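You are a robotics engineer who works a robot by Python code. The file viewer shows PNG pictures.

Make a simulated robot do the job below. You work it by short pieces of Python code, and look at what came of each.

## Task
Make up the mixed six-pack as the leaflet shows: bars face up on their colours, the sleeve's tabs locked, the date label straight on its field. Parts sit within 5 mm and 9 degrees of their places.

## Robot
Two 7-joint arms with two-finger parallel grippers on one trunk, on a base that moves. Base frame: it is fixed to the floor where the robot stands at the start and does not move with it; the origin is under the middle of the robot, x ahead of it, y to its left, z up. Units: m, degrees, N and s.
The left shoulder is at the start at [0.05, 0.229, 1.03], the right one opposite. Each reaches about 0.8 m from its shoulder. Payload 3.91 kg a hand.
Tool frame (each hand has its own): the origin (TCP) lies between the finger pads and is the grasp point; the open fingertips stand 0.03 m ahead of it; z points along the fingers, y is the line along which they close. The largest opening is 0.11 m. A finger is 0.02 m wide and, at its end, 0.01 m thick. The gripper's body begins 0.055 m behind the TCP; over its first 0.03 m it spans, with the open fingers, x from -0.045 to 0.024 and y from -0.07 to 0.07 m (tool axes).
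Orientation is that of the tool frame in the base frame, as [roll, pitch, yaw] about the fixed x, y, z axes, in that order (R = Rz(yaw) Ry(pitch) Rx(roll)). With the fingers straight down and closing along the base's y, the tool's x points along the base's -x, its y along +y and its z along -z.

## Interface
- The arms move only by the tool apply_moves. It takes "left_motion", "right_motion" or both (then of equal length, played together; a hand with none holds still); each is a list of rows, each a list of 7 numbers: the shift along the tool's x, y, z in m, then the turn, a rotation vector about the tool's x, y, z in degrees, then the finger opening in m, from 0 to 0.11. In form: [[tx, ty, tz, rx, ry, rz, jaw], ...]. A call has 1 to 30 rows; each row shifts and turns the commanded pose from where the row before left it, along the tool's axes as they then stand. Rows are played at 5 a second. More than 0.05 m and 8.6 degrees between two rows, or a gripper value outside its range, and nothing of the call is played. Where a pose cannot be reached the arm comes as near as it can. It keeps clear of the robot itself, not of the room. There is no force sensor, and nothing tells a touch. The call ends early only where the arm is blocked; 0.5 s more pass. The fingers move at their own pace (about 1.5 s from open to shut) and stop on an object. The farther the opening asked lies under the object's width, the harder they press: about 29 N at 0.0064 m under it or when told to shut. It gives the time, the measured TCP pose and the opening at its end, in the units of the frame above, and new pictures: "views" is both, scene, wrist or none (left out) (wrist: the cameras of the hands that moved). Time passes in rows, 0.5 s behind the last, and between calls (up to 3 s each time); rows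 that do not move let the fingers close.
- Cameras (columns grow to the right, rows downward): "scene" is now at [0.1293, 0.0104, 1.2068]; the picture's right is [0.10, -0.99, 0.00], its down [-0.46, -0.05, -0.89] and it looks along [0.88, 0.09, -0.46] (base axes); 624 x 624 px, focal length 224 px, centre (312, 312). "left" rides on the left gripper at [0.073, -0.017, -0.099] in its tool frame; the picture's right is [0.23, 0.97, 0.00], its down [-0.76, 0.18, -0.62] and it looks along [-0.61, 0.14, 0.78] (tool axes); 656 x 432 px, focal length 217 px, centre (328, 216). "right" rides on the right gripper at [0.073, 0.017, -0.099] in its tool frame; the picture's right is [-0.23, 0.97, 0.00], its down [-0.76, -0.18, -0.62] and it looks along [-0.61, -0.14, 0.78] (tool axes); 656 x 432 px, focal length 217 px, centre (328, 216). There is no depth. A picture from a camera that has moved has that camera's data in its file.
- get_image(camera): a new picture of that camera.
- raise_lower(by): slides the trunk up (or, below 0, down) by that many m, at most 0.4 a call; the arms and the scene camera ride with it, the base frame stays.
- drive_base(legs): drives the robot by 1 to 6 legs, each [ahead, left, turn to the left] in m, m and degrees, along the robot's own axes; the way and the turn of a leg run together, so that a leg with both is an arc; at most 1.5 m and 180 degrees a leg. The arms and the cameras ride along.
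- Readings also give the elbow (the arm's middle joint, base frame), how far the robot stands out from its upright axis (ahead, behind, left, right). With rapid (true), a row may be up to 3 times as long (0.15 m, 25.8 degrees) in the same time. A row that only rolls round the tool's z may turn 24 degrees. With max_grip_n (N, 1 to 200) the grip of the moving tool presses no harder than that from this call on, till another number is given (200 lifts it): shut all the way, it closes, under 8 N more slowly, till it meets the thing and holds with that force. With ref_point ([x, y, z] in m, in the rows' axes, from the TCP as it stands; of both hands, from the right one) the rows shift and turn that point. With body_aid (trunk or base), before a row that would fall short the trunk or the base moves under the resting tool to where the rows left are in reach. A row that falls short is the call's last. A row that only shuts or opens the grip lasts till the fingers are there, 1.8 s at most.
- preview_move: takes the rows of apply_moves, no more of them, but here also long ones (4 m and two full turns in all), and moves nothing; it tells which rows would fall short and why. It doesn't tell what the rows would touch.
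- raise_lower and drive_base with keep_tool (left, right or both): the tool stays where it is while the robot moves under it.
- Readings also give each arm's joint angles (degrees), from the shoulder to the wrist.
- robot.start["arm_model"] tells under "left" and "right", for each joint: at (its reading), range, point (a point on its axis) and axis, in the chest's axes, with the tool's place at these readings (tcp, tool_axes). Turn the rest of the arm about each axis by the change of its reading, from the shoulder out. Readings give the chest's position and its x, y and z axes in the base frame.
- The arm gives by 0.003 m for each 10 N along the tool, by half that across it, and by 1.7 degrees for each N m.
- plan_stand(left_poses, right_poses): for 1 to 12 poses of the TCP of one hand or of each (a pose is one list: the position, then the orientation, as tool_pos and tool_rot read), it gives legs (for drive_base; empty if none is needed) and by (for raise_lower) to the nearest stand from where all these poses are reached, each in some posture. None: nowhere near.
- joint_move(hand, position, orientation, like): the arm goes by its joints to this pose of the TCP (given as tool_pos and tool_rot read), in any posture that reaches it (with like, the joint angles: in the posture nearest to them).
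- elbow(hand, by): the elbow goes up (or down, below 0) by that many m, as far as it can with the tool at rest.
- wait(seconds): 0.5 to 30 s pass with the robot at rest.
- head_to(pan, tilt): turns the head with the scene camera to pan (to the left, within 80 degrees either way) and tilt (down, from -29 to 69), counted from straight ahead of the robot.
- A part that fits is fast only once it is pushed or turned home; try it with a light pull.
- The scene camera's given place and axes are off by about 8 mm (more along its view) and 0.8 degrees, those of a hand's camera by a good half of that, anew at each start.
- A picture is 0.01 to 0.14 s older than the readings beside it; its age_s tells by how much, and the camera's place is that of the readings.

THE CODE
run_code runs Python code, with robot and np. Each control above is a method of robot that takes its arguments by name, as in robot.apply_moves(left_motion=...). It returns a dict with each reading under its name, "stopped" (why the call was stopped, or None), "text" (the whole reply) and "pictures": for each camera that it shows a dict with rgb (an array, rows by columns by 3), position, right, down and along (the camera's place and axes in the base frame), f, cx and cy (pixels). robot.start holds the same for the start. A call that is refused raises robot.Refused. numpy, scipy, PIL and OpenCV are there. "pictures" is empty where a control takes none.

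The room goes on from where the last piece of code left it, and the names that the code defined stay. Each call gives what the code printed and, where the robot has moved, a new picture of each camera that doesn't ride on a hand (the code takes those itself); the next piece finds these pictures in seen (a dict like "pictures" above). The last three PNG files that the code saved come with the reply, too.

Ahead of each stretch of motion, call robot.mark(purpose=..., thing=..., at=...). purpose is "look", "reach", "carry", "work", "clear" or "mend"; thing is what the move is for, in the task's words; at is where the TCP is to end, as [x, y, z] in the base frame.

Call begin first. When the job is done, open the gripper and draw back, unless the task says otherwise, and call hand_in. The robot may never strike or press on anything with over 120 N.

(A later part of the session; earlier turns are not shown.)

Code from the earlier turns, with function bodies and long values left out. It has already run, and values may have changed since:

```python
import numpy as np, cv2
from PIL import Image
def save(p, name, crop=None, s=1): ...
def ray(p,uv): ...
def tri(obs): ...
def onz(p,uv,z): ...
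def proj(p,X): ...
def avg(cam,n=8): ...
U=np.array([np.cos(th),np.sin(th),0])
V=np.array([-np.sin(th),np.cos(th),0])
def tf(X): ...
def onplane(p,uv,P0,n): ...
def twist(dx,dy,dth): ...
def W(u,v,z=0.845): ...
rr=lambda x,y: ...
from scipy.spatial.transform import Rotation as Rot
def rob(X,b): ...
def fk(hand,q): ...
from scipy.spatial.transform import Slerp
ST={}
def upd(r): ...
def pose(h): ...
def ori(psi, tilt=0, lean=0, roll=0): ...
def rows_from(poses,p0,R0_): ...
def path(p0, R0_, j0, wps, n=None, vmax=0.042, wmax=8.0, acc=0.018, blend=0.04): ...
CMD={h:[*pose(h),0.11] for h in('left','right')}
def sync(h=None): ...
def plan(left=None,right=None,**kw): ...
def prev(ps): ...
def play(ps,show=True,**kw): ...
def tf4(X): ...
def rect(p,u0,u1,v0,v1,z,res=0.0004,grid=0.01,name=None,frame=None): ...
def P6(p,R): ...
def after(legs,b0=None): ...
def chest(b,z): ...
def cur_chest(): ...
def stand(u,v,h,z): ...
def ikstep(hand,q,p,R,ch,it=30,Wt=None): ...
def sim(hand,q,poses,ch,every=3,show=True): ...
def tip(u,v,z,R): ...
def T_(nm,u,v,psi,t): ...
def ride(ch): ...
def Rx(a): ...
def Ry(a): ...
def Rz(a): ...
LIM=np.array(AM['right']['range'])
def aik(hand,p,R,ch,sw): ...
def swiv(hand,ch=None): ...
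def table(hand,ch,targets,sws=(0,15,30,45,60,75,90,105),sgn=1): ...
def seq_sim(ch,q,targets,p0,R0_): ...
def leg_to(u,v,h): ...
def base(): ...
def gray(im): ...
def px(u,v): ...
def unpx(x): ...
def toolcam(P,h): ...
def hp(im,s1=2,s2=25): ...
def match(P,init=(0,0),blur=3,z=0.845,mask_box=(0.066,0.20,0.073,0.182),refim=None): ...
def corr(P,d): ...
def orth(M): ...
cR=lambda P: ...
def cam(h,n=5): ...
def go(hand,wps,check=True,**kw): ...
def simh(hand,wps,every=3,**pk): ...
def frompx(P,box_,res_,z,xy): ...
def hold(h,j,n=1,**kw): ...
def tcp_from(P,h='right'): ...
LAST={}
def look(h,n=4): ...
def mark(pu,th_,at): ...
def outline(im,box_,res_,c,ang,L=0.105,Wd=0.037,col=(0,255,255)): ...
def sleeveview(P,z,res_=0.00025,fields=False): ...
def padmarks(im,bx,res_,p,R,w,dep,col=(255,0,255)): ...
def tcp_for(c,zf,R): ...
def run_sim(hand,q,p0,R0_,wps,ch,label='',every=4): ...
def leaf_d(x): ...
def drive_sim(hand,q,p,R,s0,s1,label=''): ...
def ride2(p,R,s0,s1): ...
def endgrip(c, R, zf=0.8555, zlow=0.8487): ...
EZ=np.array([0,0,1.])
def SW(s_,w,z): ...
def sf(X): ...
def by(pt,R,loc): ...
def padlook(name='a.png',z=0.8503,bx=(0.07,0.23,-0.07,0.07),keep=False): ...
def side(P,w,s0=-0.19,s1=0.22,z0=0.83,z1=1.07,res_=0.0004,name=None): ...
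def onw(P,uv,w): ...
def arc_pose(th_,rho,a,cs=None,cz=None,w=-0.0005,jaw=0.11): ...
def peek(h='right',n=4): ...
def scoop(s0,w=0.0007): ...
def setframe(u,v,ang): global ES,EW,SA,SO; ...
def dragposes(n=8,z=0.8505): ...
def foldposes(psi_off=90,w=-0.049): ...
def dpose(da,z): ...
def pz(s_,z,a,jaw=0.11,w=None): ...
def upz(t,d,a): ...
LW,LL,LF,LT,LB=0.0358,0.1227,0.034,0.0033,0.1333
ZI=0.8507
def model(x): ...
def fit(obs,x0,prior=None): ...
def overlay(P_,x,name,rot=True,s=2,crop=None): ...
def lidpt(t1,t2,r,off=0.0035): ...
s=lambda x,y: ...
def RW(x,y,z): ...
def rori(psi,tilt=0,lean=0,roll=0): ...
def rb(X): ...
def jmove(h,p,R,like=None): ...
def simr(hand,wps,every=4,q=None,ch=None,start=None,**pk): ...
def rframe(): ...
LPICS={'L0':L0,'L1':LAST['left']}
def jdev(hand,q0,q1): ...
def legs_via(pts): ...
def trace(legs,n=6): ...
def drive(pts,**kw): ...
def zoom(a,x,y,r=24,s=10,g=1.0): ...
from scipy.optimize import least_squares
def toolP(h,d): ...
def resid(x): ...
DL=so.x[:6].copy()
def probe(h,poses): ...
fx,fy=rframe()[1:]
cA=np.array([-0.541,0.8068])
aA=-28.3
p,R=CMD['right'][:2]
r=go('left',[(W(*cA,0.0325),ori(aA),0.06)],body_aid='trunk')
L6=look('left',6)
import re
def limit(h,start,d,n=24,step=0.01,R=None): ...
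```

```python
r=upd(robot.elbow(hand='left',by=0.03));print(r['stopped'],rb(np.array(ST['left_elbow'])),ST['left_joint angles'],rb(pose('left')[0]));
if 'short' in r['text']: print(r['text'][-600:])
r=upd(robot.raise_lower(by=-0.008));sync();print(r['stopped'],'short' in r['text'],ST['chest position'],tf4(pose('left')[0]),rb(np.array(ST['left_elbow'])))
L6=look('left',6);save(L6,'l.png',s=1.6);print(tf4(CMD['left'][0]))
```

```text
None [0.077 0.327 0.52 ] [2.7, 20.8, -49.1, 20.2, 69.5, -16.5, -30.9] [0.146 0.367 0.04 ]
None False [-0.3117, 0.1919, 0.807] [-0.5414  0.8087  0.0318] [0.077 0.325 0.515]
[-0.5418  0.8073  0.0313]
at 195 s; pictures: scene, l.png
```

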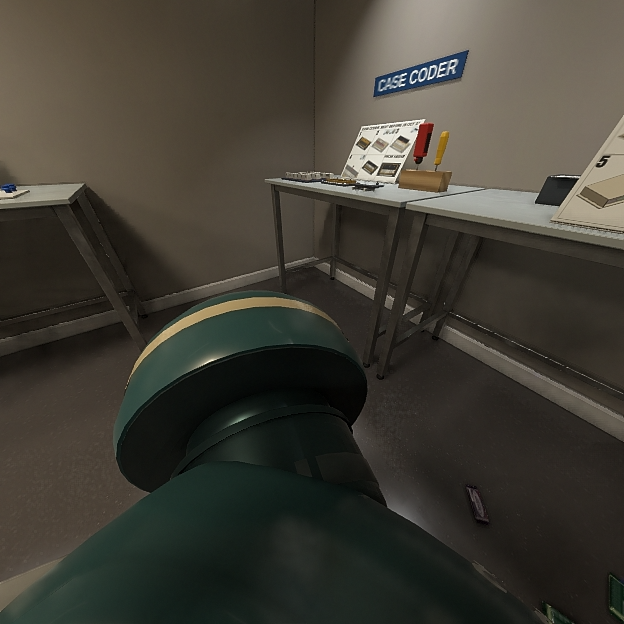

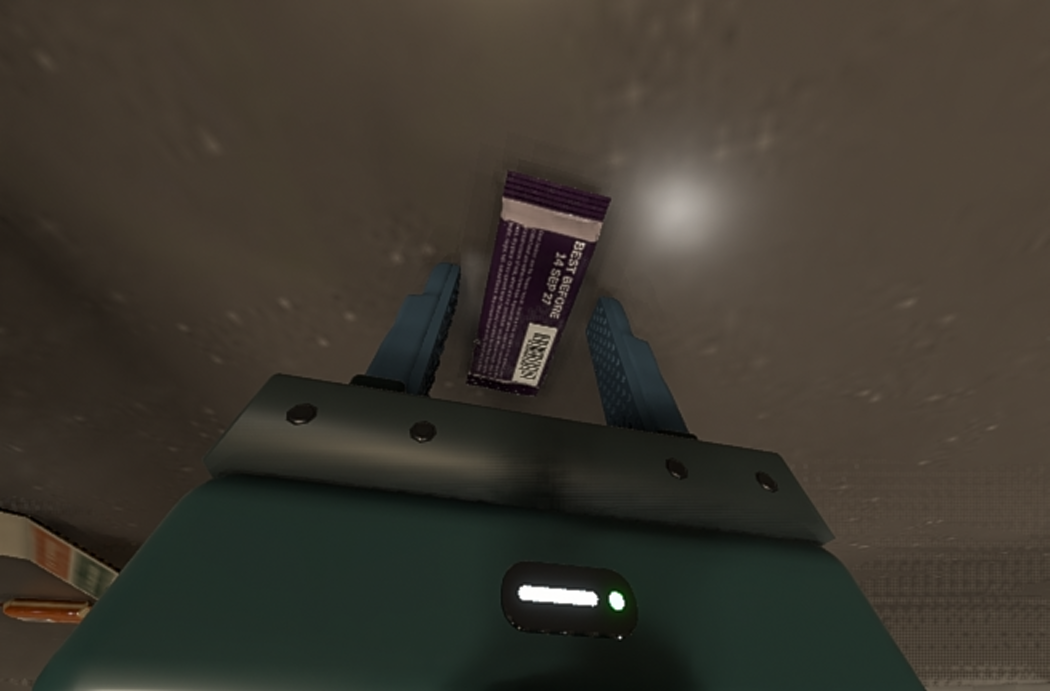

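```python
hold('left',0.0,max_grip_n=10)
mark('mend','fallen cocoa bar: lift it',RW(0.17,0.40,0.22))
wps=[(W(*cA,0.08),ori(aA),0.0),(RW(0.18,0.40,0.24),rori(-13),0.0)]
simr('left',wps,every=2)
go('left',wps)
L7=look('left',6);save(L7,'l.png',s=1.6)
L1c=corr(LPICS['L1'],DL)
rect(L1c,-0.62,-0.22,0.15,0.5,0.0,res=0.0005,grid=0.02,name='map.png');
```

```text
left at [-0.5415  0.8085  0.0318] err mm [0.3 1.3 0.5] deg 0.26 w 0.0364 elbow [-0.618  0.784  0.515] [2.7, 20.9, -49.2, 20.2, 70.1, -16.5, -31.3] t 197.6
0 [ 0.145  0.369 -0.762] [ -1.  27. -53.  33.  55. -19. -10.] e 0.0000 elb [ 0.06  0.35 -0.28] dq 21
2 [ 0.152  0.375 -0.696] [-10.  41. -47.  65.  37. -31.  12.] e 0.0000 elb [ 0.02  0.42 -0.24] dq 14
4 [ 0.168  0.39  -0.624] [-16.  54. -43.  85.  37. -39.  19.] e 0.0000 elb [ 0.01  0.47 -0.19] dq 9
6 [ 0.178  0.399 -0.576] [-18.  62. -41.  95.  40. -42.  22.] e 0.0000 elb [ 0.02  0.5  -0.15] dq 4
7 [ 0.18   0.401 -0.567] [-19.  64. -41.  97.  41. -42.  23.] e 0.0000 elb [ 0.02  0.5  -0.15] dq 2
maxerr 0.0000 limmargin 31 rows 8
left at [-0.4965  0.8297  0.2423] err mm [2.7 0.6 2.3] deg 0.45 w 0.0364 elbow [-0.634  0.97   0.663] [-19.2, 64.0, -39.2, 97.2, 42.0, -42.7, 21.6] t 199.6
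at 200 s; pictures: scene, l.png, map.png
```

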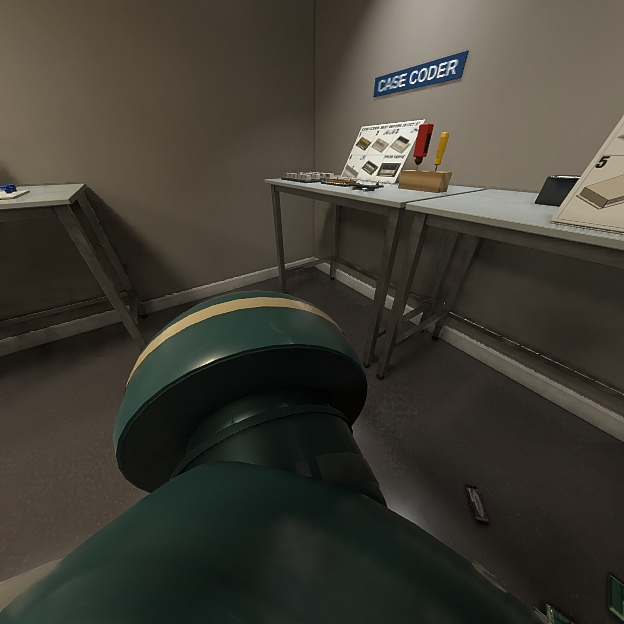

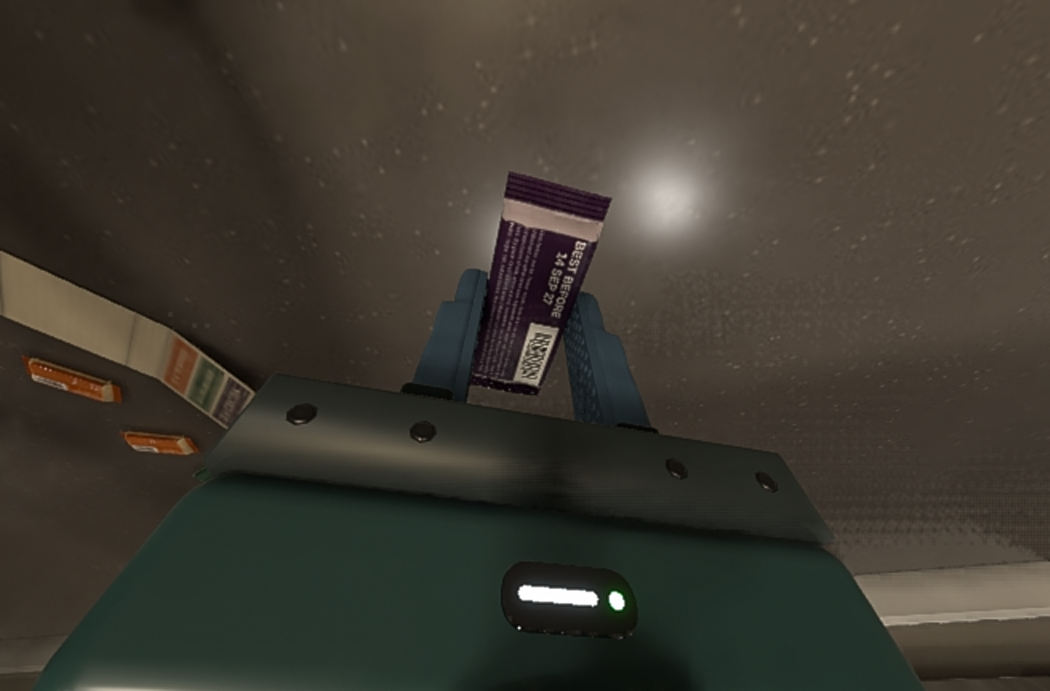

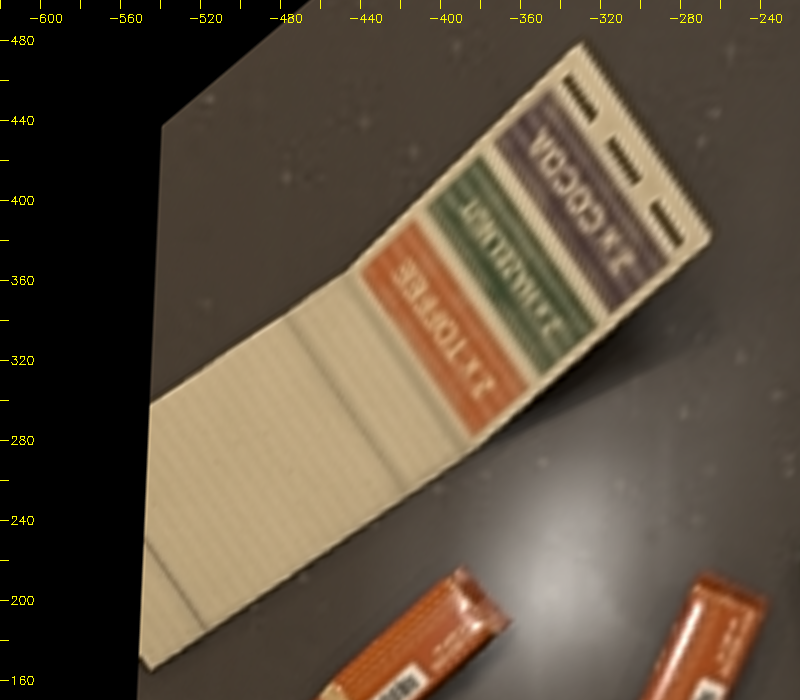

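```python
route=[(-0.712,0.575,34)];trace(legs_via(route))
mark('mend','fallen sleeve',W(-0.326,0.379,0.05))
drive(route)
R5=look('right',8);RP5=LAST['right'];save(R5,'r.png',s=1.6);print(tf4(CMD['right'][0]),ST['chest position'])
rect(R5,-0.50,-0.22,0.22,0.5,0.0,res=0.0003,grid=0.01,name='map.png');
```

```text
[-0.764  0.501] -7 | [-0.749  0.512] 1 | [-0.737  0.526] 9 | [-0.726  0.541] 17 | [-0.718  0.557] 26 | [-0.712  0.575] 34 | 
None (array([-0.712,  0.572]), 34.2) t 202.3 [0.295, 0.295, 0.571, 0.516]
[-0.3687  0.3504  0.2126] [-0.2662, 0.2864, 0.8067]
at 202 s; pictures: scene, r.png, map.png
```

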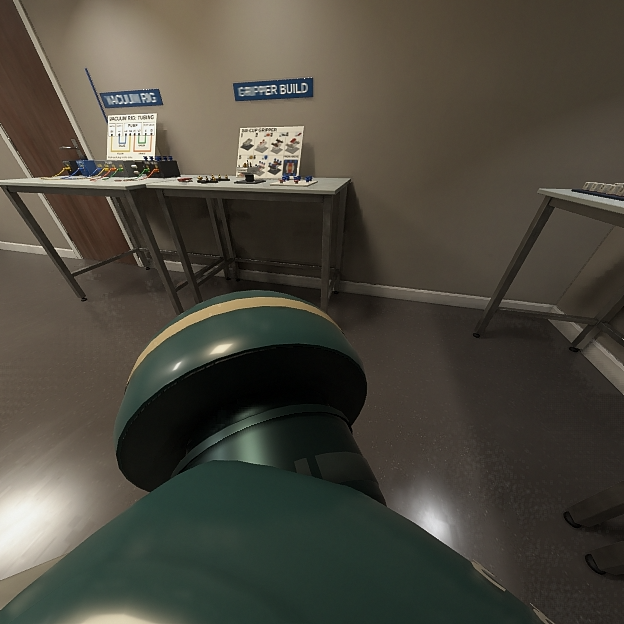

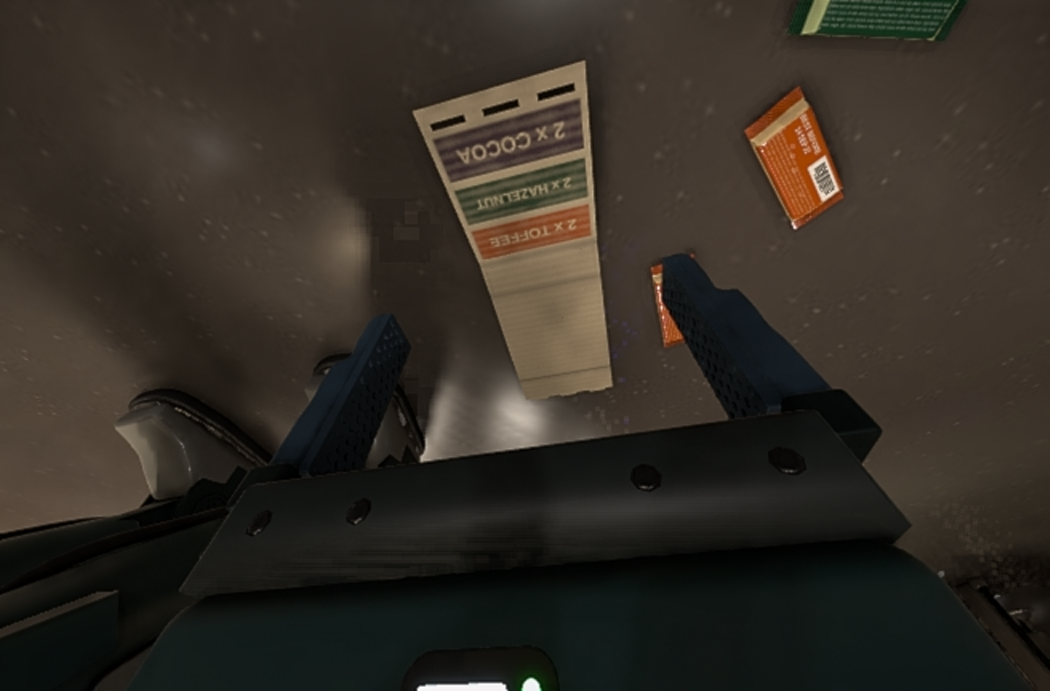

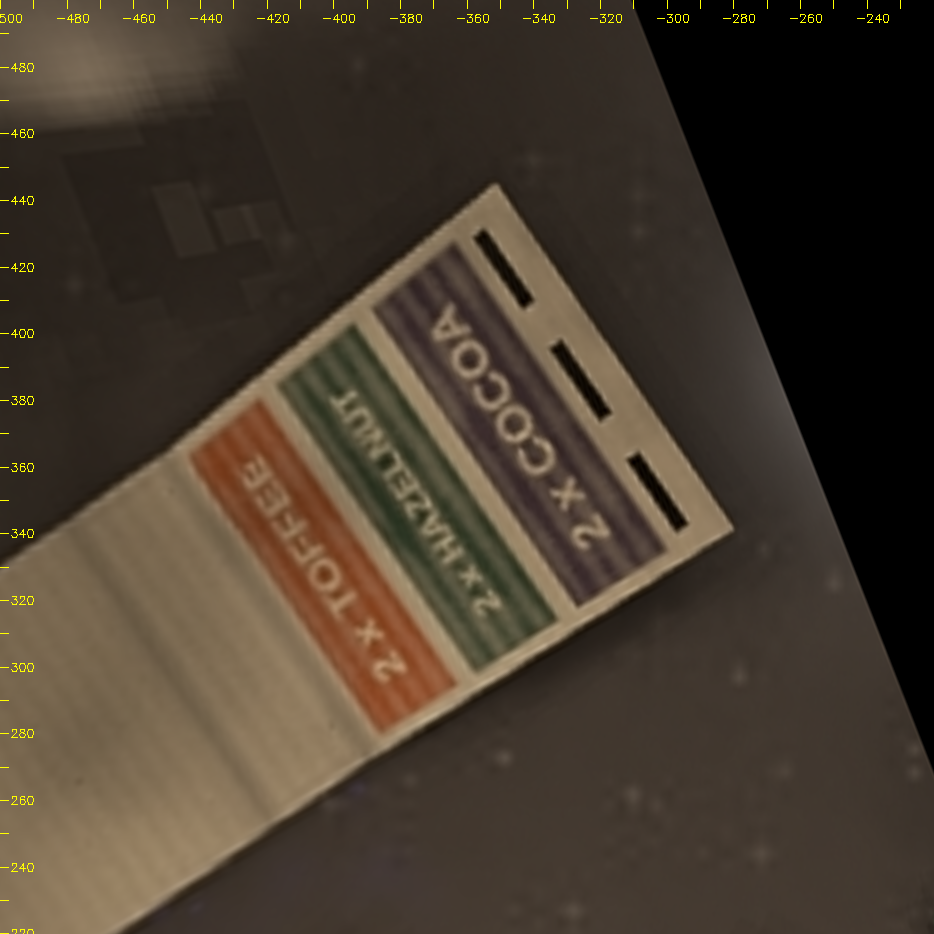

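```python
A=R5['rgb']
pts0=[(259,69),(365,38),(301,165),(373,151),(328,248),(383,241)]
save(np.vstack([np.hstack([zoom(A,x,y,r=18,s=9,g=1.5) for x,y in pts0[:3]]),np.hstack([zoom(A,x,y,r=18,s=9,g=1.5) for x,y in pts0[3:]])]),'z.png')
```

```text
at 202 s; pictures: z.png
```

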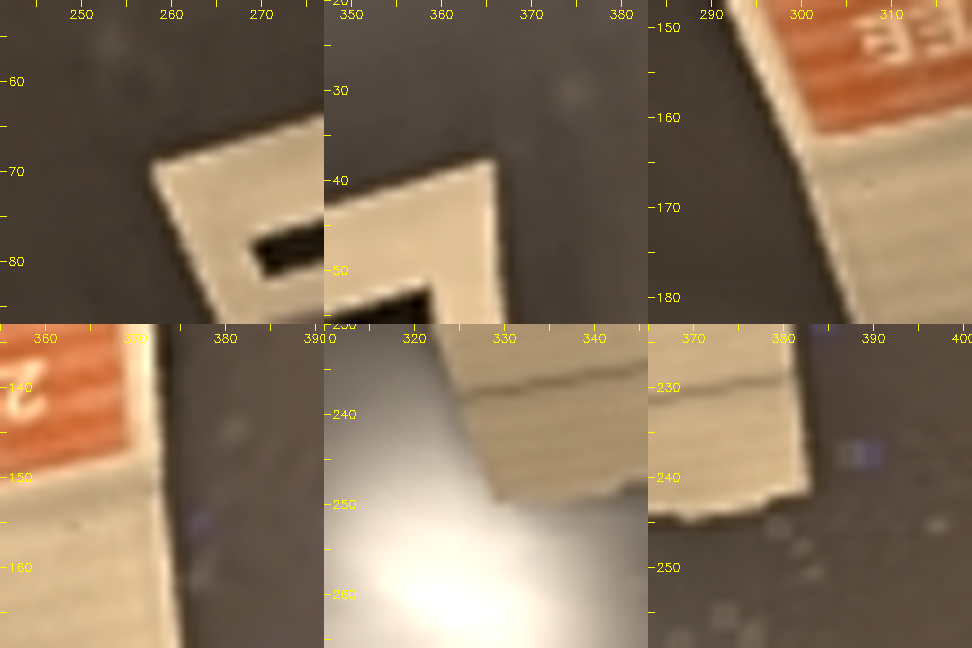

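```python
def fmodel(x):
    u,v,a,th,wd,z0=x;o=W(u,v,z0);h=np.cos(np.radians(a))*U+np.sin(np.radians(a))*V;w=np.cross(EZ,h)  # h: toward base end, w: NW
    e=np.cos(np.radians(th))*h+np.sin(np.radians(th))*EZ;n=np.cross(e,w)
    M={}
    for k,p in(('e',o+LB*e),('1',o),('3',o-(LW+LL)*h)): M[k+'n']=p+wd/2*w;M[k+'s']=p-wd/2*w
    return M,o,e,w,n
def ffit(obs,x0):
    def rs(x):
        M=fmodel(x)[0];return np.r_[np.concatenate([proj(P_,M[k])-uv for P_,k,uv in obs]),(x[5]-0.002)/0.002,(x[4]-0.110)/0.001]
    s_=least_squares(rs,x0,x_scale=[.001,.001,1,1,.001,.001]);print(s_.x.round(4),s_.fun.round(1));return s_.x
obs5=[(R5,'en',(257.6,69.0)),(R5,'es',(366.2,37.5)),(R5,'1n',(299.8,166.3)),(R5,'1s',(373.0,150.5)),(R5,'3n',(324.8,238.5)),(R5,'3s',(381.3,228.7))]
xs=ffit(obs5,[-0.418,0.319,34,16,0.11,0.002])
print(LB,LW,LL,LF,ZI)
def sgrip(x,a,dl=0.031,gap=0.001,s=0.118,tilt=0):
    M,o,e,w,n=fmodel(x);E=o+s*e+x[4]/2*w-0.001*n   # NW edge point
    ar=np.radians(a);y=-(np.cos(ar)*w-np.sin(ar)*n)   # tool +y points SE and up
    z=-EZ+y*(y@EZ);z/=np.linalg.norm(z);R=np.c_[np.cross(y,z),y,z]@Rot.from_euler('y',tilt,degrees=True).as_matrix()
    return by(E,R,[0,-0.055+gap,0.0297-dl]),R
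for a,dl,gap in((20,-0.008,0.005),(20,0.031,0.002),(11.5,0.031,0.001)):
    p,R=sgrip(xs,a,dl,gap);print(a,rb(p),'low tip',tf4(p+R@[0,-0.06,0.0297]),'high tip',tf4(p+R@[0,0.055,0.0297]),np.round(Rot.from_matrix(CMD['right'][1].T@R).as_rotvec(degrees=True),1))
ch=cur_chest();ch2=(ch[0]-EZ*0.026,ch[1])
wps=[(*sgrip(xs,20,-0.008,0.005),0.11),(*sgrip(xs,20,0.031,0.002),0.11),(*sgrip(xs,11.5,0.031,0.001),0.11)]
st=(CMD['right'][0]-EZ*0.026,CMD['right'][1],0.11)
simr('right',wps,ch=ch2,start=st,every=1);prev(plan(right=wps));
```

```text
[-4.18500e-01  3.19000e-01  3.44115e+01  1.58664e+01  1.10100e-01
  2.20000e-03] [ 0.2  0.1 -0.2  0.   0.1 -0.3  0.1 -0.4 -0.2  0.1  0.   0.5  0.1  0.1]
0.1333 0.0358 0.1227 0.034 0.8507
20 [ 0.211 -0.353  0.086] low tip [-0.3616  0.4393  0.0377] high tip [-0.3094  0.3441  0.0756] [-19.2  -0.9   5.6]
20 [ 0.209 -0.369  0.05 ] low tip [-0.354   0.4256  0.0019] high tip [-0.3018  0.3303  0.0397] [-19.2  -0.9   5.6]
11.5 [ 0.211 -0.371  0.043] low tip [-0.3557  0.4287  0.0019] high tip [-0.2972  0.3322  0.0239] [-11.1  -0.3   3.1]
0 [ 0.168 -0.377 -0.608] [ -28.   42.  -20.   91. -152.   52.   22.] e 0.0000 elb [-0.04 -0.43 -0.21] dq 5
1 [ 0.183 -0.371 -0.637] [ -22.   35.  -22.   83. -162.   54.   26.] e 0.0000 elb [-0.03 -0.4  -0.25] dq 10
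2 [ 0.201 -0.363 -0.673] [  -3.   39.  -53.   71. -163.   52.   50.] e 0.0000 elb [ 0.05 -0.41 -0.25] dq 30
3 [ 0.212 -0.364 -0.71 ] [   6.   32.  -63.   54. -164.   48.   55.] e 0.0000 elb [ 0.09 -0.38 -0.27] dq 16
4 [ 0.212 -0.374 -0.732] [   7.   28.  -63.   43. -160.   39.   50.] e 0.0000 elb [ 0.09 -0.36 -0.28] dq 11
5 [ 0.213 -0.375 -0.736] [   7.   29.  -63.   41. -154.   34.   43.] e 0.0000 elb [ 0.1  -0.36 -0.28] dq 7
6 [ 0.213 -0.376 -0.738] [   8.   29.  -63.   40. -150.   32.   39.] e 0.0000 elb [ 0.1  -0.36 -0.28] dq 4
maxerr 0.0000 limmargin 0 rows 7
every row is in reach
at 202 s; pictures: scene
```

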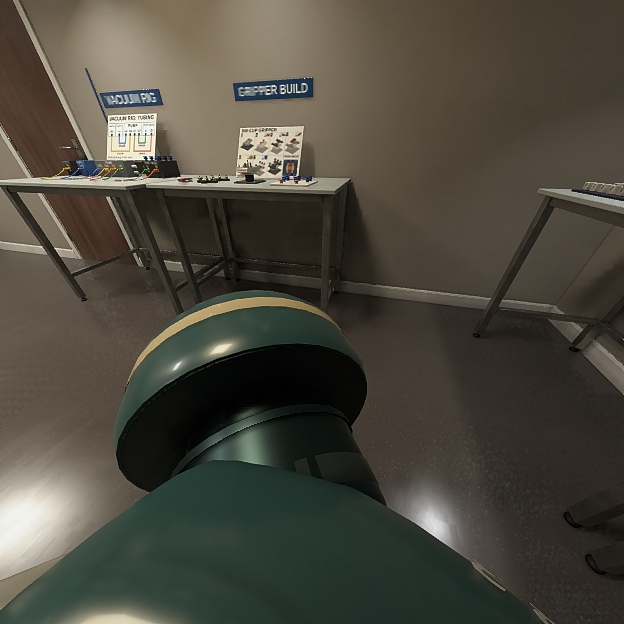

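```python
r=upd(robot.raise_lower(by=-0.026));sync();print(r['stopped'],'short' in r['text'],ST['chest position'])
look('right',1)
go('right',[(*sgrip(xs,20,-0.006,0.005,s=0.12),0.11)],vmax=0.03,wmax=6)
R6=look('right',8);RP6=LAST['right'];print(tf4(CMD['right'][0]),tf4(sgrip(xs,20,-0.006,0.005,s=0.12)[0]))
def fover(P_,x,name,s=2,crop=(150,0,520,300),g=1.3):
    im=cv2.resize(np.clip(P_['rgb']*g,0,255).astype(np.uint8),None,fx=s,fy=s,interpolation=cv2.INTER_CUBIC);M=fmodel(x)[0]
    for a_,b_ in[('en','es'),('1n','1s'),('3n','3s'),('en','1n'),('es','1s'),('1n','3n'),('1s','3s')]:
        cv2.line(im,tuple(np.round(proj(P_,M[a_])*s*16-8).astype(int)),tuple(np.round(proj(P_,M[b_])*s*16-8).astype(int)),(0,255,255),1,cv2.LINE_AA,4)
    Image.fromarray(im[crop[1]*s:crop[3]*s,crop[0]*s:crop[2]*s]).save(name)
fover(R6,xs,'r.png',s=3)
```

```text
None False [-0.2651, 0.2865, 0.7804]
right at [-0.3369  0.3983  0.0858] err mm [ 0.3 -0.4  1.6] deg 0.25 w 0.1099 elbow [-0.428  0.299  0.515] [5.4, 34.1, -63.5, 60.3, -163.4, 51.3, 56.7] t 205.1
[-0.3369  0.3988  0.0852] [-0.3371  0.3987  0.0842]
at 205 s; pictures: scene, r.png
```

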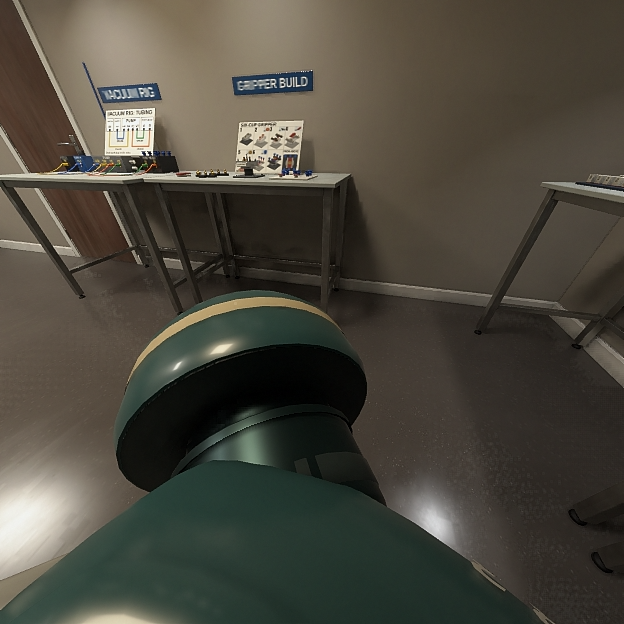

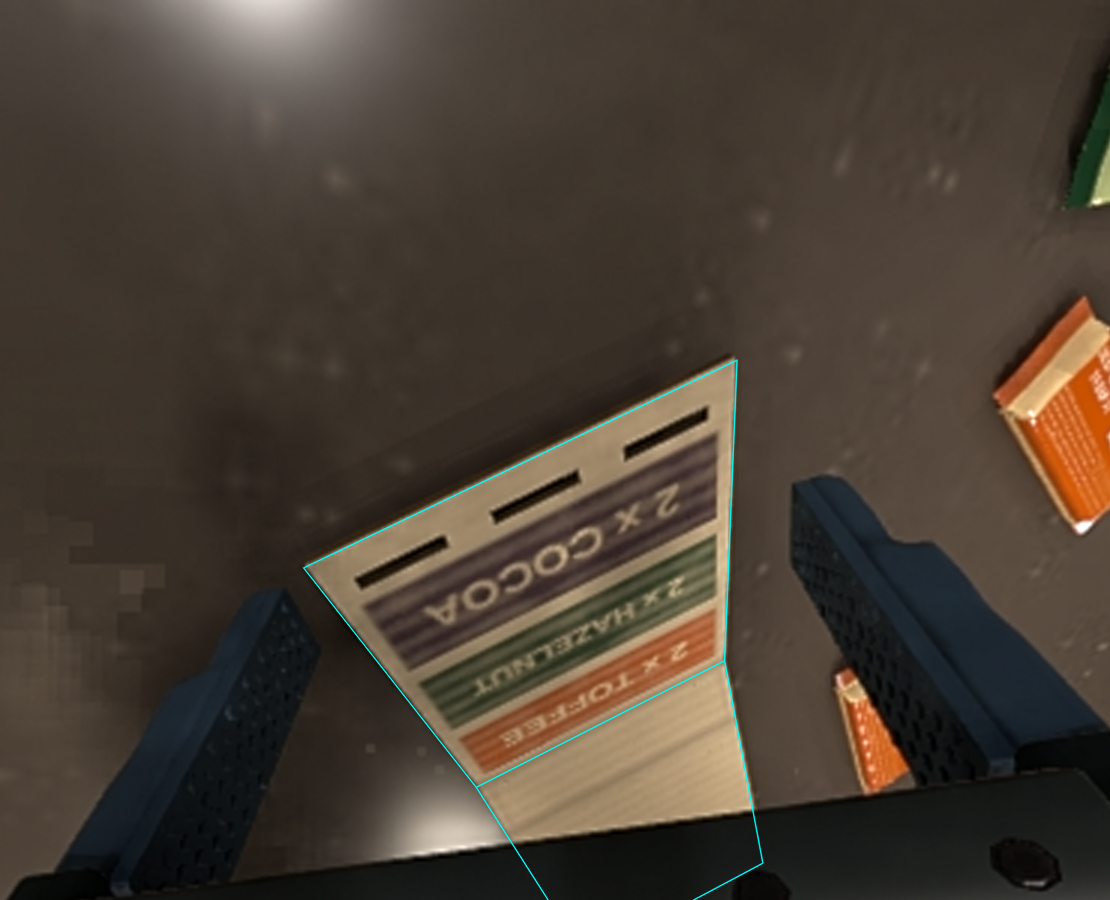

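```python
wps=[(*sgrip(xs,20,0.030,0.002,s=0.12),0.11,0.02),(*sgrip(xs,15,0.030,0.0012,s=0.12),0.11,0.012),(*sgrip(xs,11.5,0.030,0.0009,s=0.12),0.11,0.012)]
go('right',wps,blend=0.005)
R7,(p7,Rr7)=peek('right',8);print(tf4(p7),tf4(wps[-1][0]));fover(R7,xs,'r.png',s=3)
```

```text
right at [-0.3269  0.3843  0.0436] err mm [-0.3 -0.1 -0.5] deg 0.34 w 0.1099 elbow [-0.423  0.328  0.507] [10.0, 29.6, -70.1, 40.4, -148.0, 30.8, 43.3] t 207.2
[-0.3266  0.3842  0.0426] [-0.3266  0.3843  0.0441]
at 207 s; pictures: scene, r.png
```

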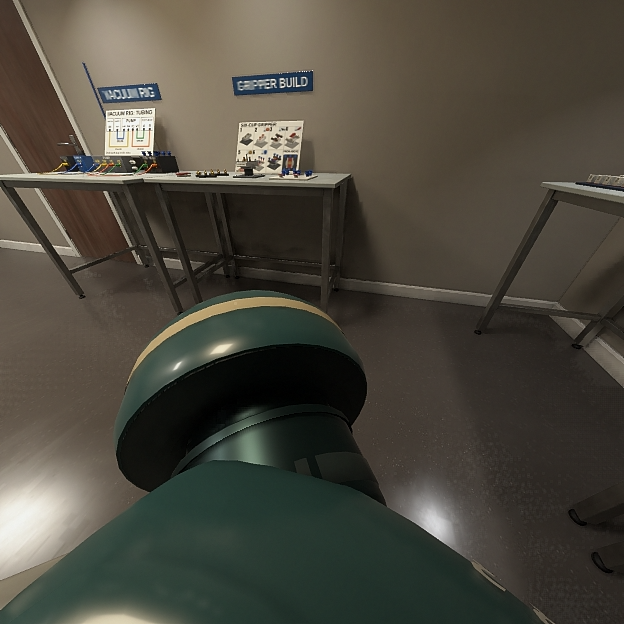

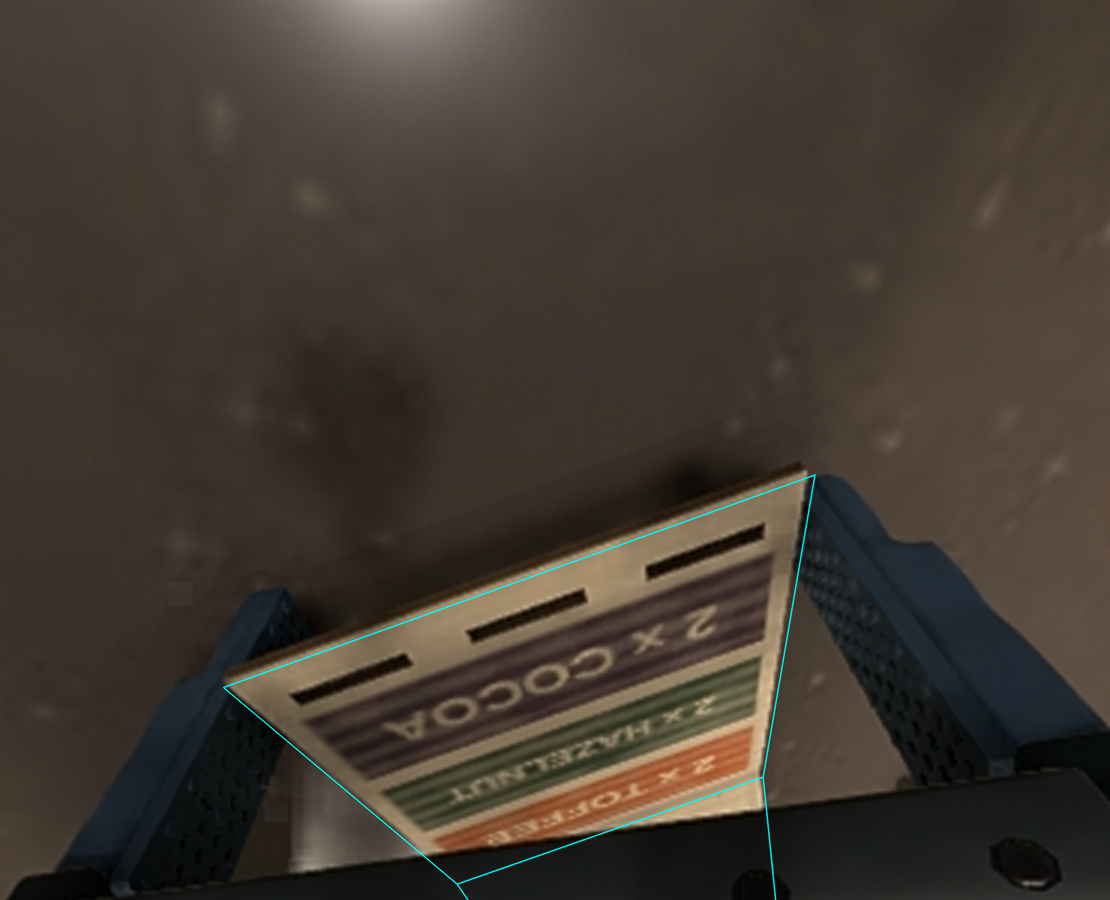

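```python
hold('right',0.0,max_grip_n=15)
w_=ST['right_width'];R8,_=peek('right',6);fover(R8,xs,'r0.png',s=2)
if 0.103<w_<0.1095:
    mark('mend','fallen sleeve: lift it',CMD['right'][0]+EZ*0.06)
    p,R,_=CMD['right'];go('right',[(p+EZ*0.07-rframe()[2]*0.01,R,0.0,0.02)])
    R9,_=peek('right',6);save(R9,'r.png',s=1.6)
```

```text
right at [-0.327   0.3841  0.0436] err mm [-0.3 -0.3 -0.5] deg 0.34 w 0.1075 elbow [-0.421  0.331  0.509] [10.0, 29.6, -70.1, 40.5, -148.0, 30.9, 43.3] t 208.0
right at [-0.3204  0.3758  0.1136] err mm [ 0.6 -0.3 -0.5] deg 0.34 w 0.1075 elbow [-0.393  0.261  0.557] [7.8, 46.3, -70.4, 70.0, -151.8, 42.9, 53.2] t 209.5
at 209 s; pictures: scene, r0.png, r.png
```

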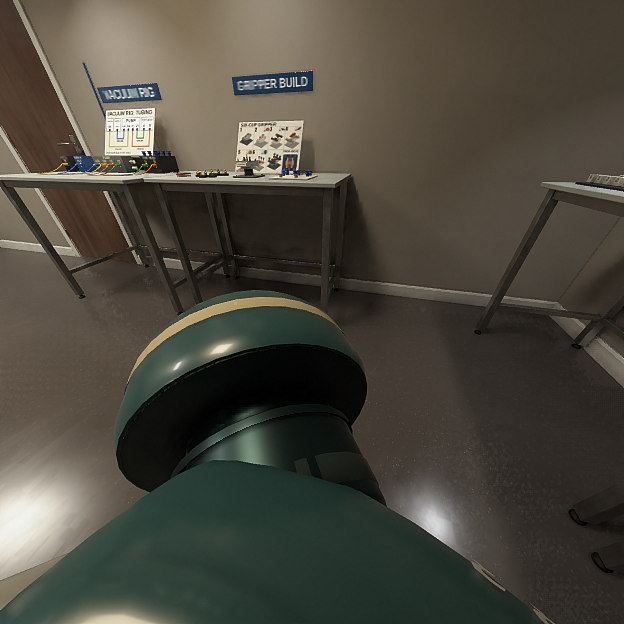

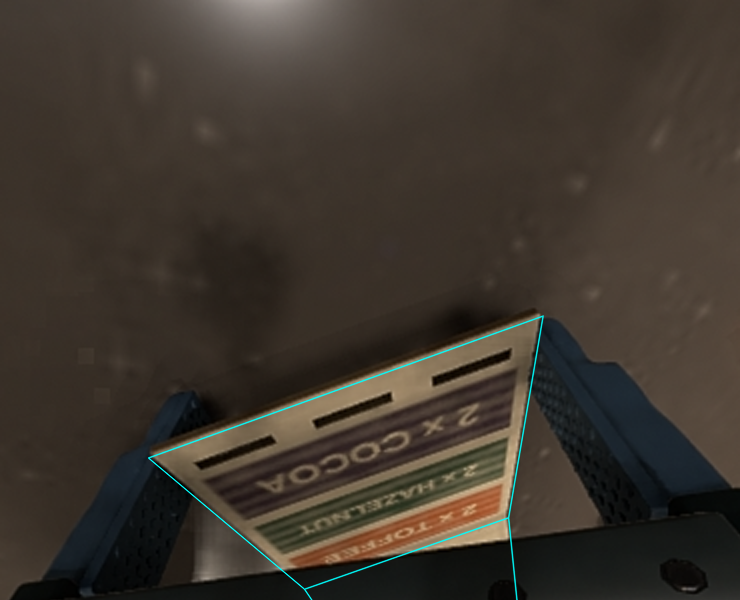

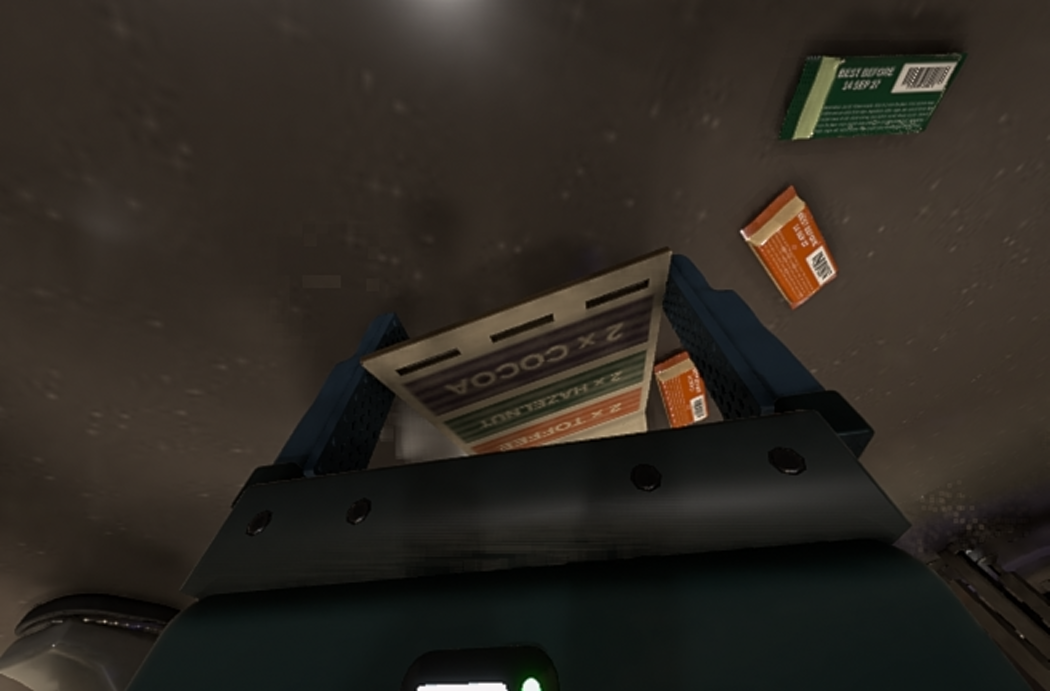

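```python
M_,o_,e_,w_v,n_=fmodel(xs)
h_=np.cross(w_v,EZ);Ts_R=Rr7.T@np.c_[-h_,-w_v,EZ];Ts_p=Rr7.T@(o_-p7)   # sleeve frame (es,ew,z at hinge 1) in tool
def sl_tool(o,ang):
    es=np.cos(np.radians(ang))*U+np.sin(np.radians(ang))*V;R=np.c_[es,np.cross(EZ,es),EZ]@Ts_R.T;return o-R@Ts_p,R
NS=(-0.485,0.54,48);chN=stand(*NS,1.115);chA=stand(*base()[0],base()[1],1.115)
pP,RP_=sl_tool(W(0.19,0.125,0.8507),0);print(tf4(pP))
def cf(ch,x,y,z): return ch[0]+ch[1]@np.array([x,y,z])
def ride3(p,R,c0,c1): return c1[0]+c1[1]@c0[1].T@(p-c0[0]),c1[1]@c0[1].T@R
pH,RH=ride3(pP+EZ*0.09,RP_,chN,chA)
p0,R0_=CMD['right'][0]+EZ*0.3346,CMD['right'][1]
Rz=lambda a:Rot.from_euler('z',a,degrees=True).as_matrix()
wr=[(cf(chA,0.19,-0.52,-0.35),Rz(35)@R0_,0.0),(cf(chA,0.12,-0.62,-0.13),Rz(80)@R0_,0.0),(pH,RH,0.0)]
qH,ps=simr('right',wr,ch=chA,start=(p0,R0_,0),every=3,blend=0.12)
for p,R,_ in ps[::3]: print(tf(p),[tf(p+R@(Ts_p+Ts_R@[0.196,s_*0.055,0])) for s_ in(-1,1)])
qP,_=simr('right',[(pP,RP_,0)],ch=chN,q=qH,start=(pP+EZ*0.09,RP_,0),every=9)
```

```text
[0.0773 0.1231 0.8911]
0 [ 0.212 -0.388 -0.652] [   7.   50.  -71.   75. -152.   44.   53.] e 0.0000 elb [ 0.08 -0.45 -0.21] dq 5
3 [ 0.204 -0.435 -0.545] [   7.   72.  -71.  100. -150.   45.   46.] e 0.0000 elb [ 0.07 -0.52 -0.11] dq 8
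6 [ 0.195 -0.485 -0.43 ] [   8.   96.  -71.  116. -141.   38.   32.] e 0.0000 elb [ 0.05 -0.54  0.01] dq 8
9 [ 0.177 -0.535 -0.318] [  -0.  123.  -68.  124. -124.   15.    6.] e 0.0000 elb [ 0.06 -0.5   0.15] dq 11
12 [ 0.145 -0.584 -0.21 ] [ -17.  147.  -77.  119. -134.  -25.   -1.] e 0.0000 elb [ 0.13 -0.42  0.24] dq 11
15 [ 0.114 -0.628 -0.144] [  -6.  147.  -86.  104. -158.  -43.   -7.] e 0.0084 elb [ 0.08 -0.42  0.25] dq 8
18 [ 0.088 -0.665 -0.132] [  -3.  142.  -90.   92. -163.  -55.  -28.] e 0.0000 elb [ 0.06 -0.44  0.23] dq 8
21 [ 0.069 -0.694 -0.134] [  -4.  136.  -93.   81. -164.  -63.  -47.] e 0.0000 elb [ 0.06 -0.46  0.21] dq 5
22 [ 0.066 -0.697 -0.134] [  -4.  135.  -93.   80. -164.  -64.  -49.] e 0.0000 elb [ 0.06 -0.46  0.2 ] dq 2
maxerr 0.0098 limmargin 0 rows 23
[-0.318  0.37   0.463] [array([-0.599,  0.232,  0.424]), array([-0.535,  0.143,  0.424])]
[-0.299  0.327  0.57 ] [array([-0.545,  0.134,  0.531]), array([-0.464,  0.06 ,  0.531])]
[-0.278  0.281  0.685] [array([-0.476,  0.038,  0.645]), array([-0.38 , -0.016,  0.645])]
[-0.265  0.229  0.797] [array([-0.391, -0.058,  0.758]), array([-0.285, -0.084,  0.757])]
[-0.264  0.17   0.905] [array([-0.271, -0.143,  0.866]), array([-0.162, -0.127,  0.866])]
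[-0.264  0.116  0.971] [array([-0.15 , -0.175,  0.932]), array([-0.056, -0.118,  0.932])]
[-0.265  0.071  0.983] [array([-0.042, -0.149,  0.943]), array([ 0.021, -0.059,  0.942])]
[-0.265  0.037  0.981] [array([ 0.017, -0.099,  0.941]), array([0.047, 0.007, 0.941])]
0 [ 0.066 -0.697 -0.146] [  -4.  134.  -93.   80. -164.  -63.  -50.] e 0.0000 elb [ 0.06 -0.47  0.2 ] dq 2
4 [ 0.066 -0.697 -0.224] [  -4.  125.  -92.   80. -163.  -54.  -51.] e 0.0000 elb [ 0.06 -0.5   0.16] dq 1
maxerr 0.0000 limmargin 0 rows 5
at 209 s; pictures: none, as the robot has not moved
```

```python
def quiet(hand,q,start,wps,ch,**pk):
    ps=path(*start,wps,**pk);me=0;mm=99;md=0
    for p,R,_ in ps:
        q0=np.array(q,float);q,e,pts=ikstep(hand,q,p,R,ch);me=max(me,e);mm=min(mm,(q-LIM[:,0]).min(),(LIM[:,1]-q).min());md=max(md,abs(q-q0).max())
    return q,me,mm,md,len(ps),pts
qnow=np.array(ST['right_joint angles'])
for NS_ in[(-0.45,0.53,0),(-0.45,0.53,15),(-0.46,0.53,30),(-0.485,0.54,48)]:
    c=stand(*NS_,1.115);pH,RH=ride3(pP+EZ*0.09,RP_,c,chA);loc=chA[1].T@(pH-chA[0]);tot=180-NS_[2]
    for mids in([(0.30,-0.45,-0.35),(0.36,-0.45,-0.15)],[(0.22,-0.5,-0.35),(0.25,-0.52,-0.15)],[(0.36,-0.40,-0.38),(0.42,-0.42,-0.15)]):
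        wr=[(cf(chA,*mids[0]),Rz(tot*0.35)@R0_,0.0),(cf(chA,*mids[1]),Rz(tot*0.7)@R0_,0.0),(pH,RH,0.0)]
        q,me,mm,md,n,pts=quiet('right',qnow,(p0,R0_,0),wr,chA,blend=0.12);print(NS_,loc.round(2),mids[0],q.round(0),'%.4f m%.0f dq%.0f n%d'%(me,mm,md,n))
    for sw in(30,60,90):
        print('   ',sw,[(q.round(0).tolist(),round(m)) for q,El,m in aik('right',pP,RP_,c,sw) if q[5]>0 and abs(q[0])<150])
```

```text
(-0.45, 0.53, 0) [ 0.53 -0.41 -0.13] (0.3, -0.45, -0.35) [  70.   51.  -43.   69. -103.  111. -165.] 0.0000 m4 dq13 n25
(-0.45, 0.53, 0) [ 0.53 -0.41 -0.13] (0.22, -0.5, -0.35) [ -57.  129.   43.   69.  -53.   78. -172.] 0.0000 m0 dq28 n26
(-0.45, 0.53, 0) [ 0.53 -0.41 -0.13] (0.36, -0.4, -0.38) [  75.   54.  -54.   69.  -96.  106. -164.] 0.0000 m8 dq11 n25
    30 [([-57.0, 142.0, 12.0, 70.0, -24.0, 57.0, 172.0], 0)]
    60 []
    90 [([83.0, 58.0, -87.0, 70.0, -81.0, 84.0, -166.0], 6)]
(-0.45, 0.53, 15) [ 0.4  -0.53 -0.13] (0.3, -0.45, -0.35) [  50.   82.  -34.   83.  -87.  102. -161.] 0.0000 m11 dq12 n24
(-0.45, 0.53, 15) [ 0.4  -0.53 -0.13] (0.22, -0.5, -0.35) [ -19.  105.   13.   83.  -64.   82. -166.] 0.0000 m6 dq27 n24
(-0.45, 0.53, 15) [ 0.4  -0.53 -0.13] (0.36, -0.4, -0.38) [  62.   83.  -49.   83.  -84.  100. -162.] 0.0000 m10 dq11 n24
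    30 [([-34.0, 128.0, -14.0, 84.0, -26.0, 51.0, 171.0], 1)]
    60 [([-31.0, 108.0, 6.0, 84.0, -58.0, 65.0, -172.0], 0)]
    90 [([53.0, 84.0, -56.0, 84.0, -82.0, 84.0, -164.0], 8)]
(-0.46, 0.53, 30) [ 0.26 -0.62 -0.13] (0.3, -0.45, -0.35) [  50.  114.  -59.   88.  -64.   83. -171.] 0.0000 m1 dq15 n23
(-0.46, 0.53, 30) [ 0.26 -0.62 -0.13] (0.22, -0.5, -0.35) [  45.  115.  -57.   88.  -61.   80. -172.] 0.0000 m0 dq24 n23
(-0.46, 0.53, 30) [ 0.26 -0.62 -0.13] (0.36, -0.4, -0.38) [  59.  112.  -63.   88.  -68.   86. -169.] 0.0000 m3 dq15 n23
    30 [([-1.0, 122.0, -53.0, 88.0, -27.0, 50.0, 166.0], 6)]
    60 []
    90 [([100.0, 109.0, -103.0, 88.0, -82.0, 85.0, -168.0], 4)]
(-0.485, 0.54, 48) [ 0.07 -0.7  -0.13] (0.3, -0.45, -0.35) [  99.  129.  -79.   82.  -87.  105. -171.] 0.0219 m1 dq24 n26
(-0.485, 0.54, 48) [ 0.07 -0.7  -0.13] (0.22, -0.5, -0.35) [ 102.  129.  -79.   82.  -89.  108. -172.] 0.0185 m0 dq36 n23
(-0.485, 0.54, 48) [ 0.07 -0.7  -0.13] (0.36, -0.4, -0.38) [  99.  129.  -79.   82.  -87.  105. -171.] 0.0210 m1 dq24 n27
    30 [([35.0, 126.0, -96.0, 80.0, -26.0, 56.0, 157.0], 15)]
    60 []
    90 []
at 209 s; pictures: none, as the robot has not moved
```

```python
NS=(-0.45,0.53,15);chN=stand(*NS,1.115)
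wr=[(cf(chA,0.36,-0.42,-0.38),Rz(40)@R0_,0.0),(cf(chA,0.33,-0.55,-0.115),Rz(80)@R0_,0.0)]
q1,*info=quiet('right',qnow,(p0,R0_,0),wr,chA,blend=0.12);print(q1.round(0),info[:4])
pN,RN=ride3(*wr[-1][:2],chA,chN)
q2,*info=quiet('right',q1,(pN,RN,0),[(pP+EZ*0.06,RP_,0),(pP,RP_,0)],chN);print(q2.round(0),info[:4],tf(info[4][3]))
BZ=0.024
def xfer(ch,T,az,el,ro,sg):
    z=ch[1]@np.array([np.cos(np.radians(az))*np.cos(np.radians(el)),np.sin(np.radians(az))*np.cos(np.radians(el)),np.sin(np.radians(el))])
    x=EZ-z*z[2];x/=np.linalg.norm(x);x=Rot.from_rotvec(z*np.radians(ro)).as_matrix()@x
    RL=np.c_[x,np.cross(z,x),z];c=cf(ch,*T);y=sg*x;RR=np.c_[np.cross(y,-z),y,-z]
    return (c-BZ*z,RL),(c+0.0229*z,RR)
qL=np.array(ST['left_joint angles']);pl,Rl=ride3(CMD['left'][0]+EZ*0.3346,CMD['left'][1],chA,chN)
res=[]
for T in[(0.36,-0.03,-0.08)]:
  for az in(-90,-70):
    for el in(0,20):
      for ro in range(-180,180,45):
        (a,RL),_=xfer(chN,T,az,el,ro,1)
        ql,me,mm,md,n,pts=quiet('left',qL,(pl,Rl,0),[(cf(chN,0.36,0.30,-0.25),Slerp([0,1],Rot.from_matrix([Rl,RL]))(0.55).as_matrix(),0),(a,RL,0)],chN,blend=0.15)
        if me>0.002 or mm<3: continue
        for sg in(1,-1):
            _,(b,RR)=xfer(chN,T,az,el,ro,sg)
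            qr,me2,mm2,md2,n2,_=quiet('right',q2,(pP+EZ*0.08,RP_,0),[(b-0.06*RR[:,2],RR,0),(b,RR,0)],chN)
            if me2>0.002 or mm2<2: continue
            for psi in(0,180):
                qq,me3,mm3,md3,n3,_=quiet('right',qr,(b,RR,0),[(b-0.05*RR[:,2],RR,0),(W(0.09,0.125,0.97),ori(psi),0),(W(0.09,0.125,0.88),ori(psi),0)],chN)
                if me3<0.002 and mm3>2: print(az,el,ro,sg,psi,'L',ql.round(0),round(mm),n,'R',qr.round(0),round(mm2),n2,'P',qq.round(0),round(mm3),n3,'dq',round(max(md,md2,md3)))
```

```text
[ 49. 109. -47. 105. -80.  79. -76.] [np.float64(7.394771805926562e-06), np.float64(12.773373152723167), np.float64(11.960748308078209), 17]
[  46.   84.  -47.   84.  -83.   85. -164.] [np.float64(3.013049568023226e-06), np.float64(7.706500927398707), np.float64(7.838937523694952), 15] [-0.22   0.037  1.091]
code15:13: RuntimeWarning: divide by zero encountered in scalar divide
  Jw=J*w;dq=w*(Jw.T@np.linalg.solve(Jw@Jw.T+1e-5*np.eye(6),e));dq=np.degrees(dq);dq*=min(1,6/abs(dq).max())
-90 0 90 -1 180 L [ 32.  36. -38. 124. 109. -42.  44.] 20 20 R [ 44.  58. -53. 124. -35.  34. -74.] 8 17 P [-39. 117.   7.  85. -62.  60.  13.] 18 22 dq 16
-90 0 135 -1 0 L [ 33.  37. -39. 124. 110. -41.  -1.] 19 20 R [  44.   58.  -53.  124.  -35.   34. -118.] 13 15 P [  52.   79.  -53.   85.  -97.   89. -161.] 9 18 dq 15
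-90 20 0 1 0 L [ 20.  30. -37. 118. 134. -39. 101.] 10 20 R [  55.   55.  -50.  127.  -65.   47. -126.] 12 14 P [  51.   79.  -52.   85.  -97.   89. -161.] 11 17 dq 13
-90 20 45 -1 180 L [ 20.  29. -36. 118. 133. -40.  57.] 26 20 R [ 60.  57. -57. 127. -61.  44.   6.] 3 20 P [ 57.  80. -59.  85. -96.  88.  19.] 14 17 dq 16
-90 20 90 -1 0 L [ 20.  29. -36. 118. 133. -40.  12.] 26 20 R [ 57.  56. -53. 127. -63.  45. -37.] 10 16 P [  51.   79.  -52.   85.  -97.   89. -161.] 2 18 dq 15
-90 20 90 -1 180 L [ 20.  29. -36. 118. 133. -40.  12.] 26 20 R [ 57.  56. -53. 127. -63.  45. -37.] 10 16 P [ 49.  79. -50.  85. -97.  89.  19.] 13 21 dq 15
-90 20 135 -1 0 L [ 21.  31. -38. 118. 136. -38. -36.] 18 20 R [ 55.  55. -51. 127. -64.  47. -82.] 13 14 P [  51.   79.  -52.   85.  -97.   89. -161.] 9 17 dq 17
-90 20 135 -1 180 L [ 21.  31. -38. 118. 136. -38. -36.] 18 20 R [ 55.  55. -51. 127. -64.  47. -82.] 13 14 P [  35.   75.  -30.   85. -103.   95.   18.] 9 25 dq 17
-70 0 -180 -1 0 L [ 31.  42. -46. 138.  55. -25.   3.] 4 20 R [  44.   43.  -45.  108.  -37.   64. -161.] 8 15 P [  52.   79.  -53.   85.  -97.   89. -161.] 8 18 dq 27
-70 0 135 -1 0 L [ 27.  40. -42. 138.  58. -29.  43.] 5 20 R [  44.   44.  -46.  108.  -37.   64. -116.] 10 14 P [  51.   79.  -52.   85.  -97.   89. -161.] 4 17 dq 16
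-70 0 135 -1 180 L [ 27.  40. -42. 138.  58. -29.  43.] 5 20 R [  44.   44.  -46.  108.  -37.   64. -116.] 10 14 P [-42. 139. -17.  85. -24.  44.  -8.] 4 28 dq 16
-70 20 -90 1 180 L [  32.   45.  -62.  130. -125.  -10.   84.] 3 23 R [ 57.  45. -50. 111. -51.  68. -55.] 3 14 P [ 54.  79. -55.  85. -96.  88.  19.] 14 23 dq 19
-70 20 0 1 0 L [ 17.  37. -45. 130. 132.  -9.  92.] 14 21 R [  54.   42.  -45.  111.  -54.   71. -143.] 11 14 P [  51.   79.  -52.   85.  -97.   89. -161.] 10 17 dq 14
-70 20 90 -1 180 L [ 17.  37. -45. 130. 134.  -9.  -0.] 13 20 R [ 57.  45. -50. 111. -51.  68. -55.] 3 14 P [ 54.  79. -55.  85. -96.  88.  19.] 14 23 dq 16
at 209 s; pictures: none, as the robot has not moved
```

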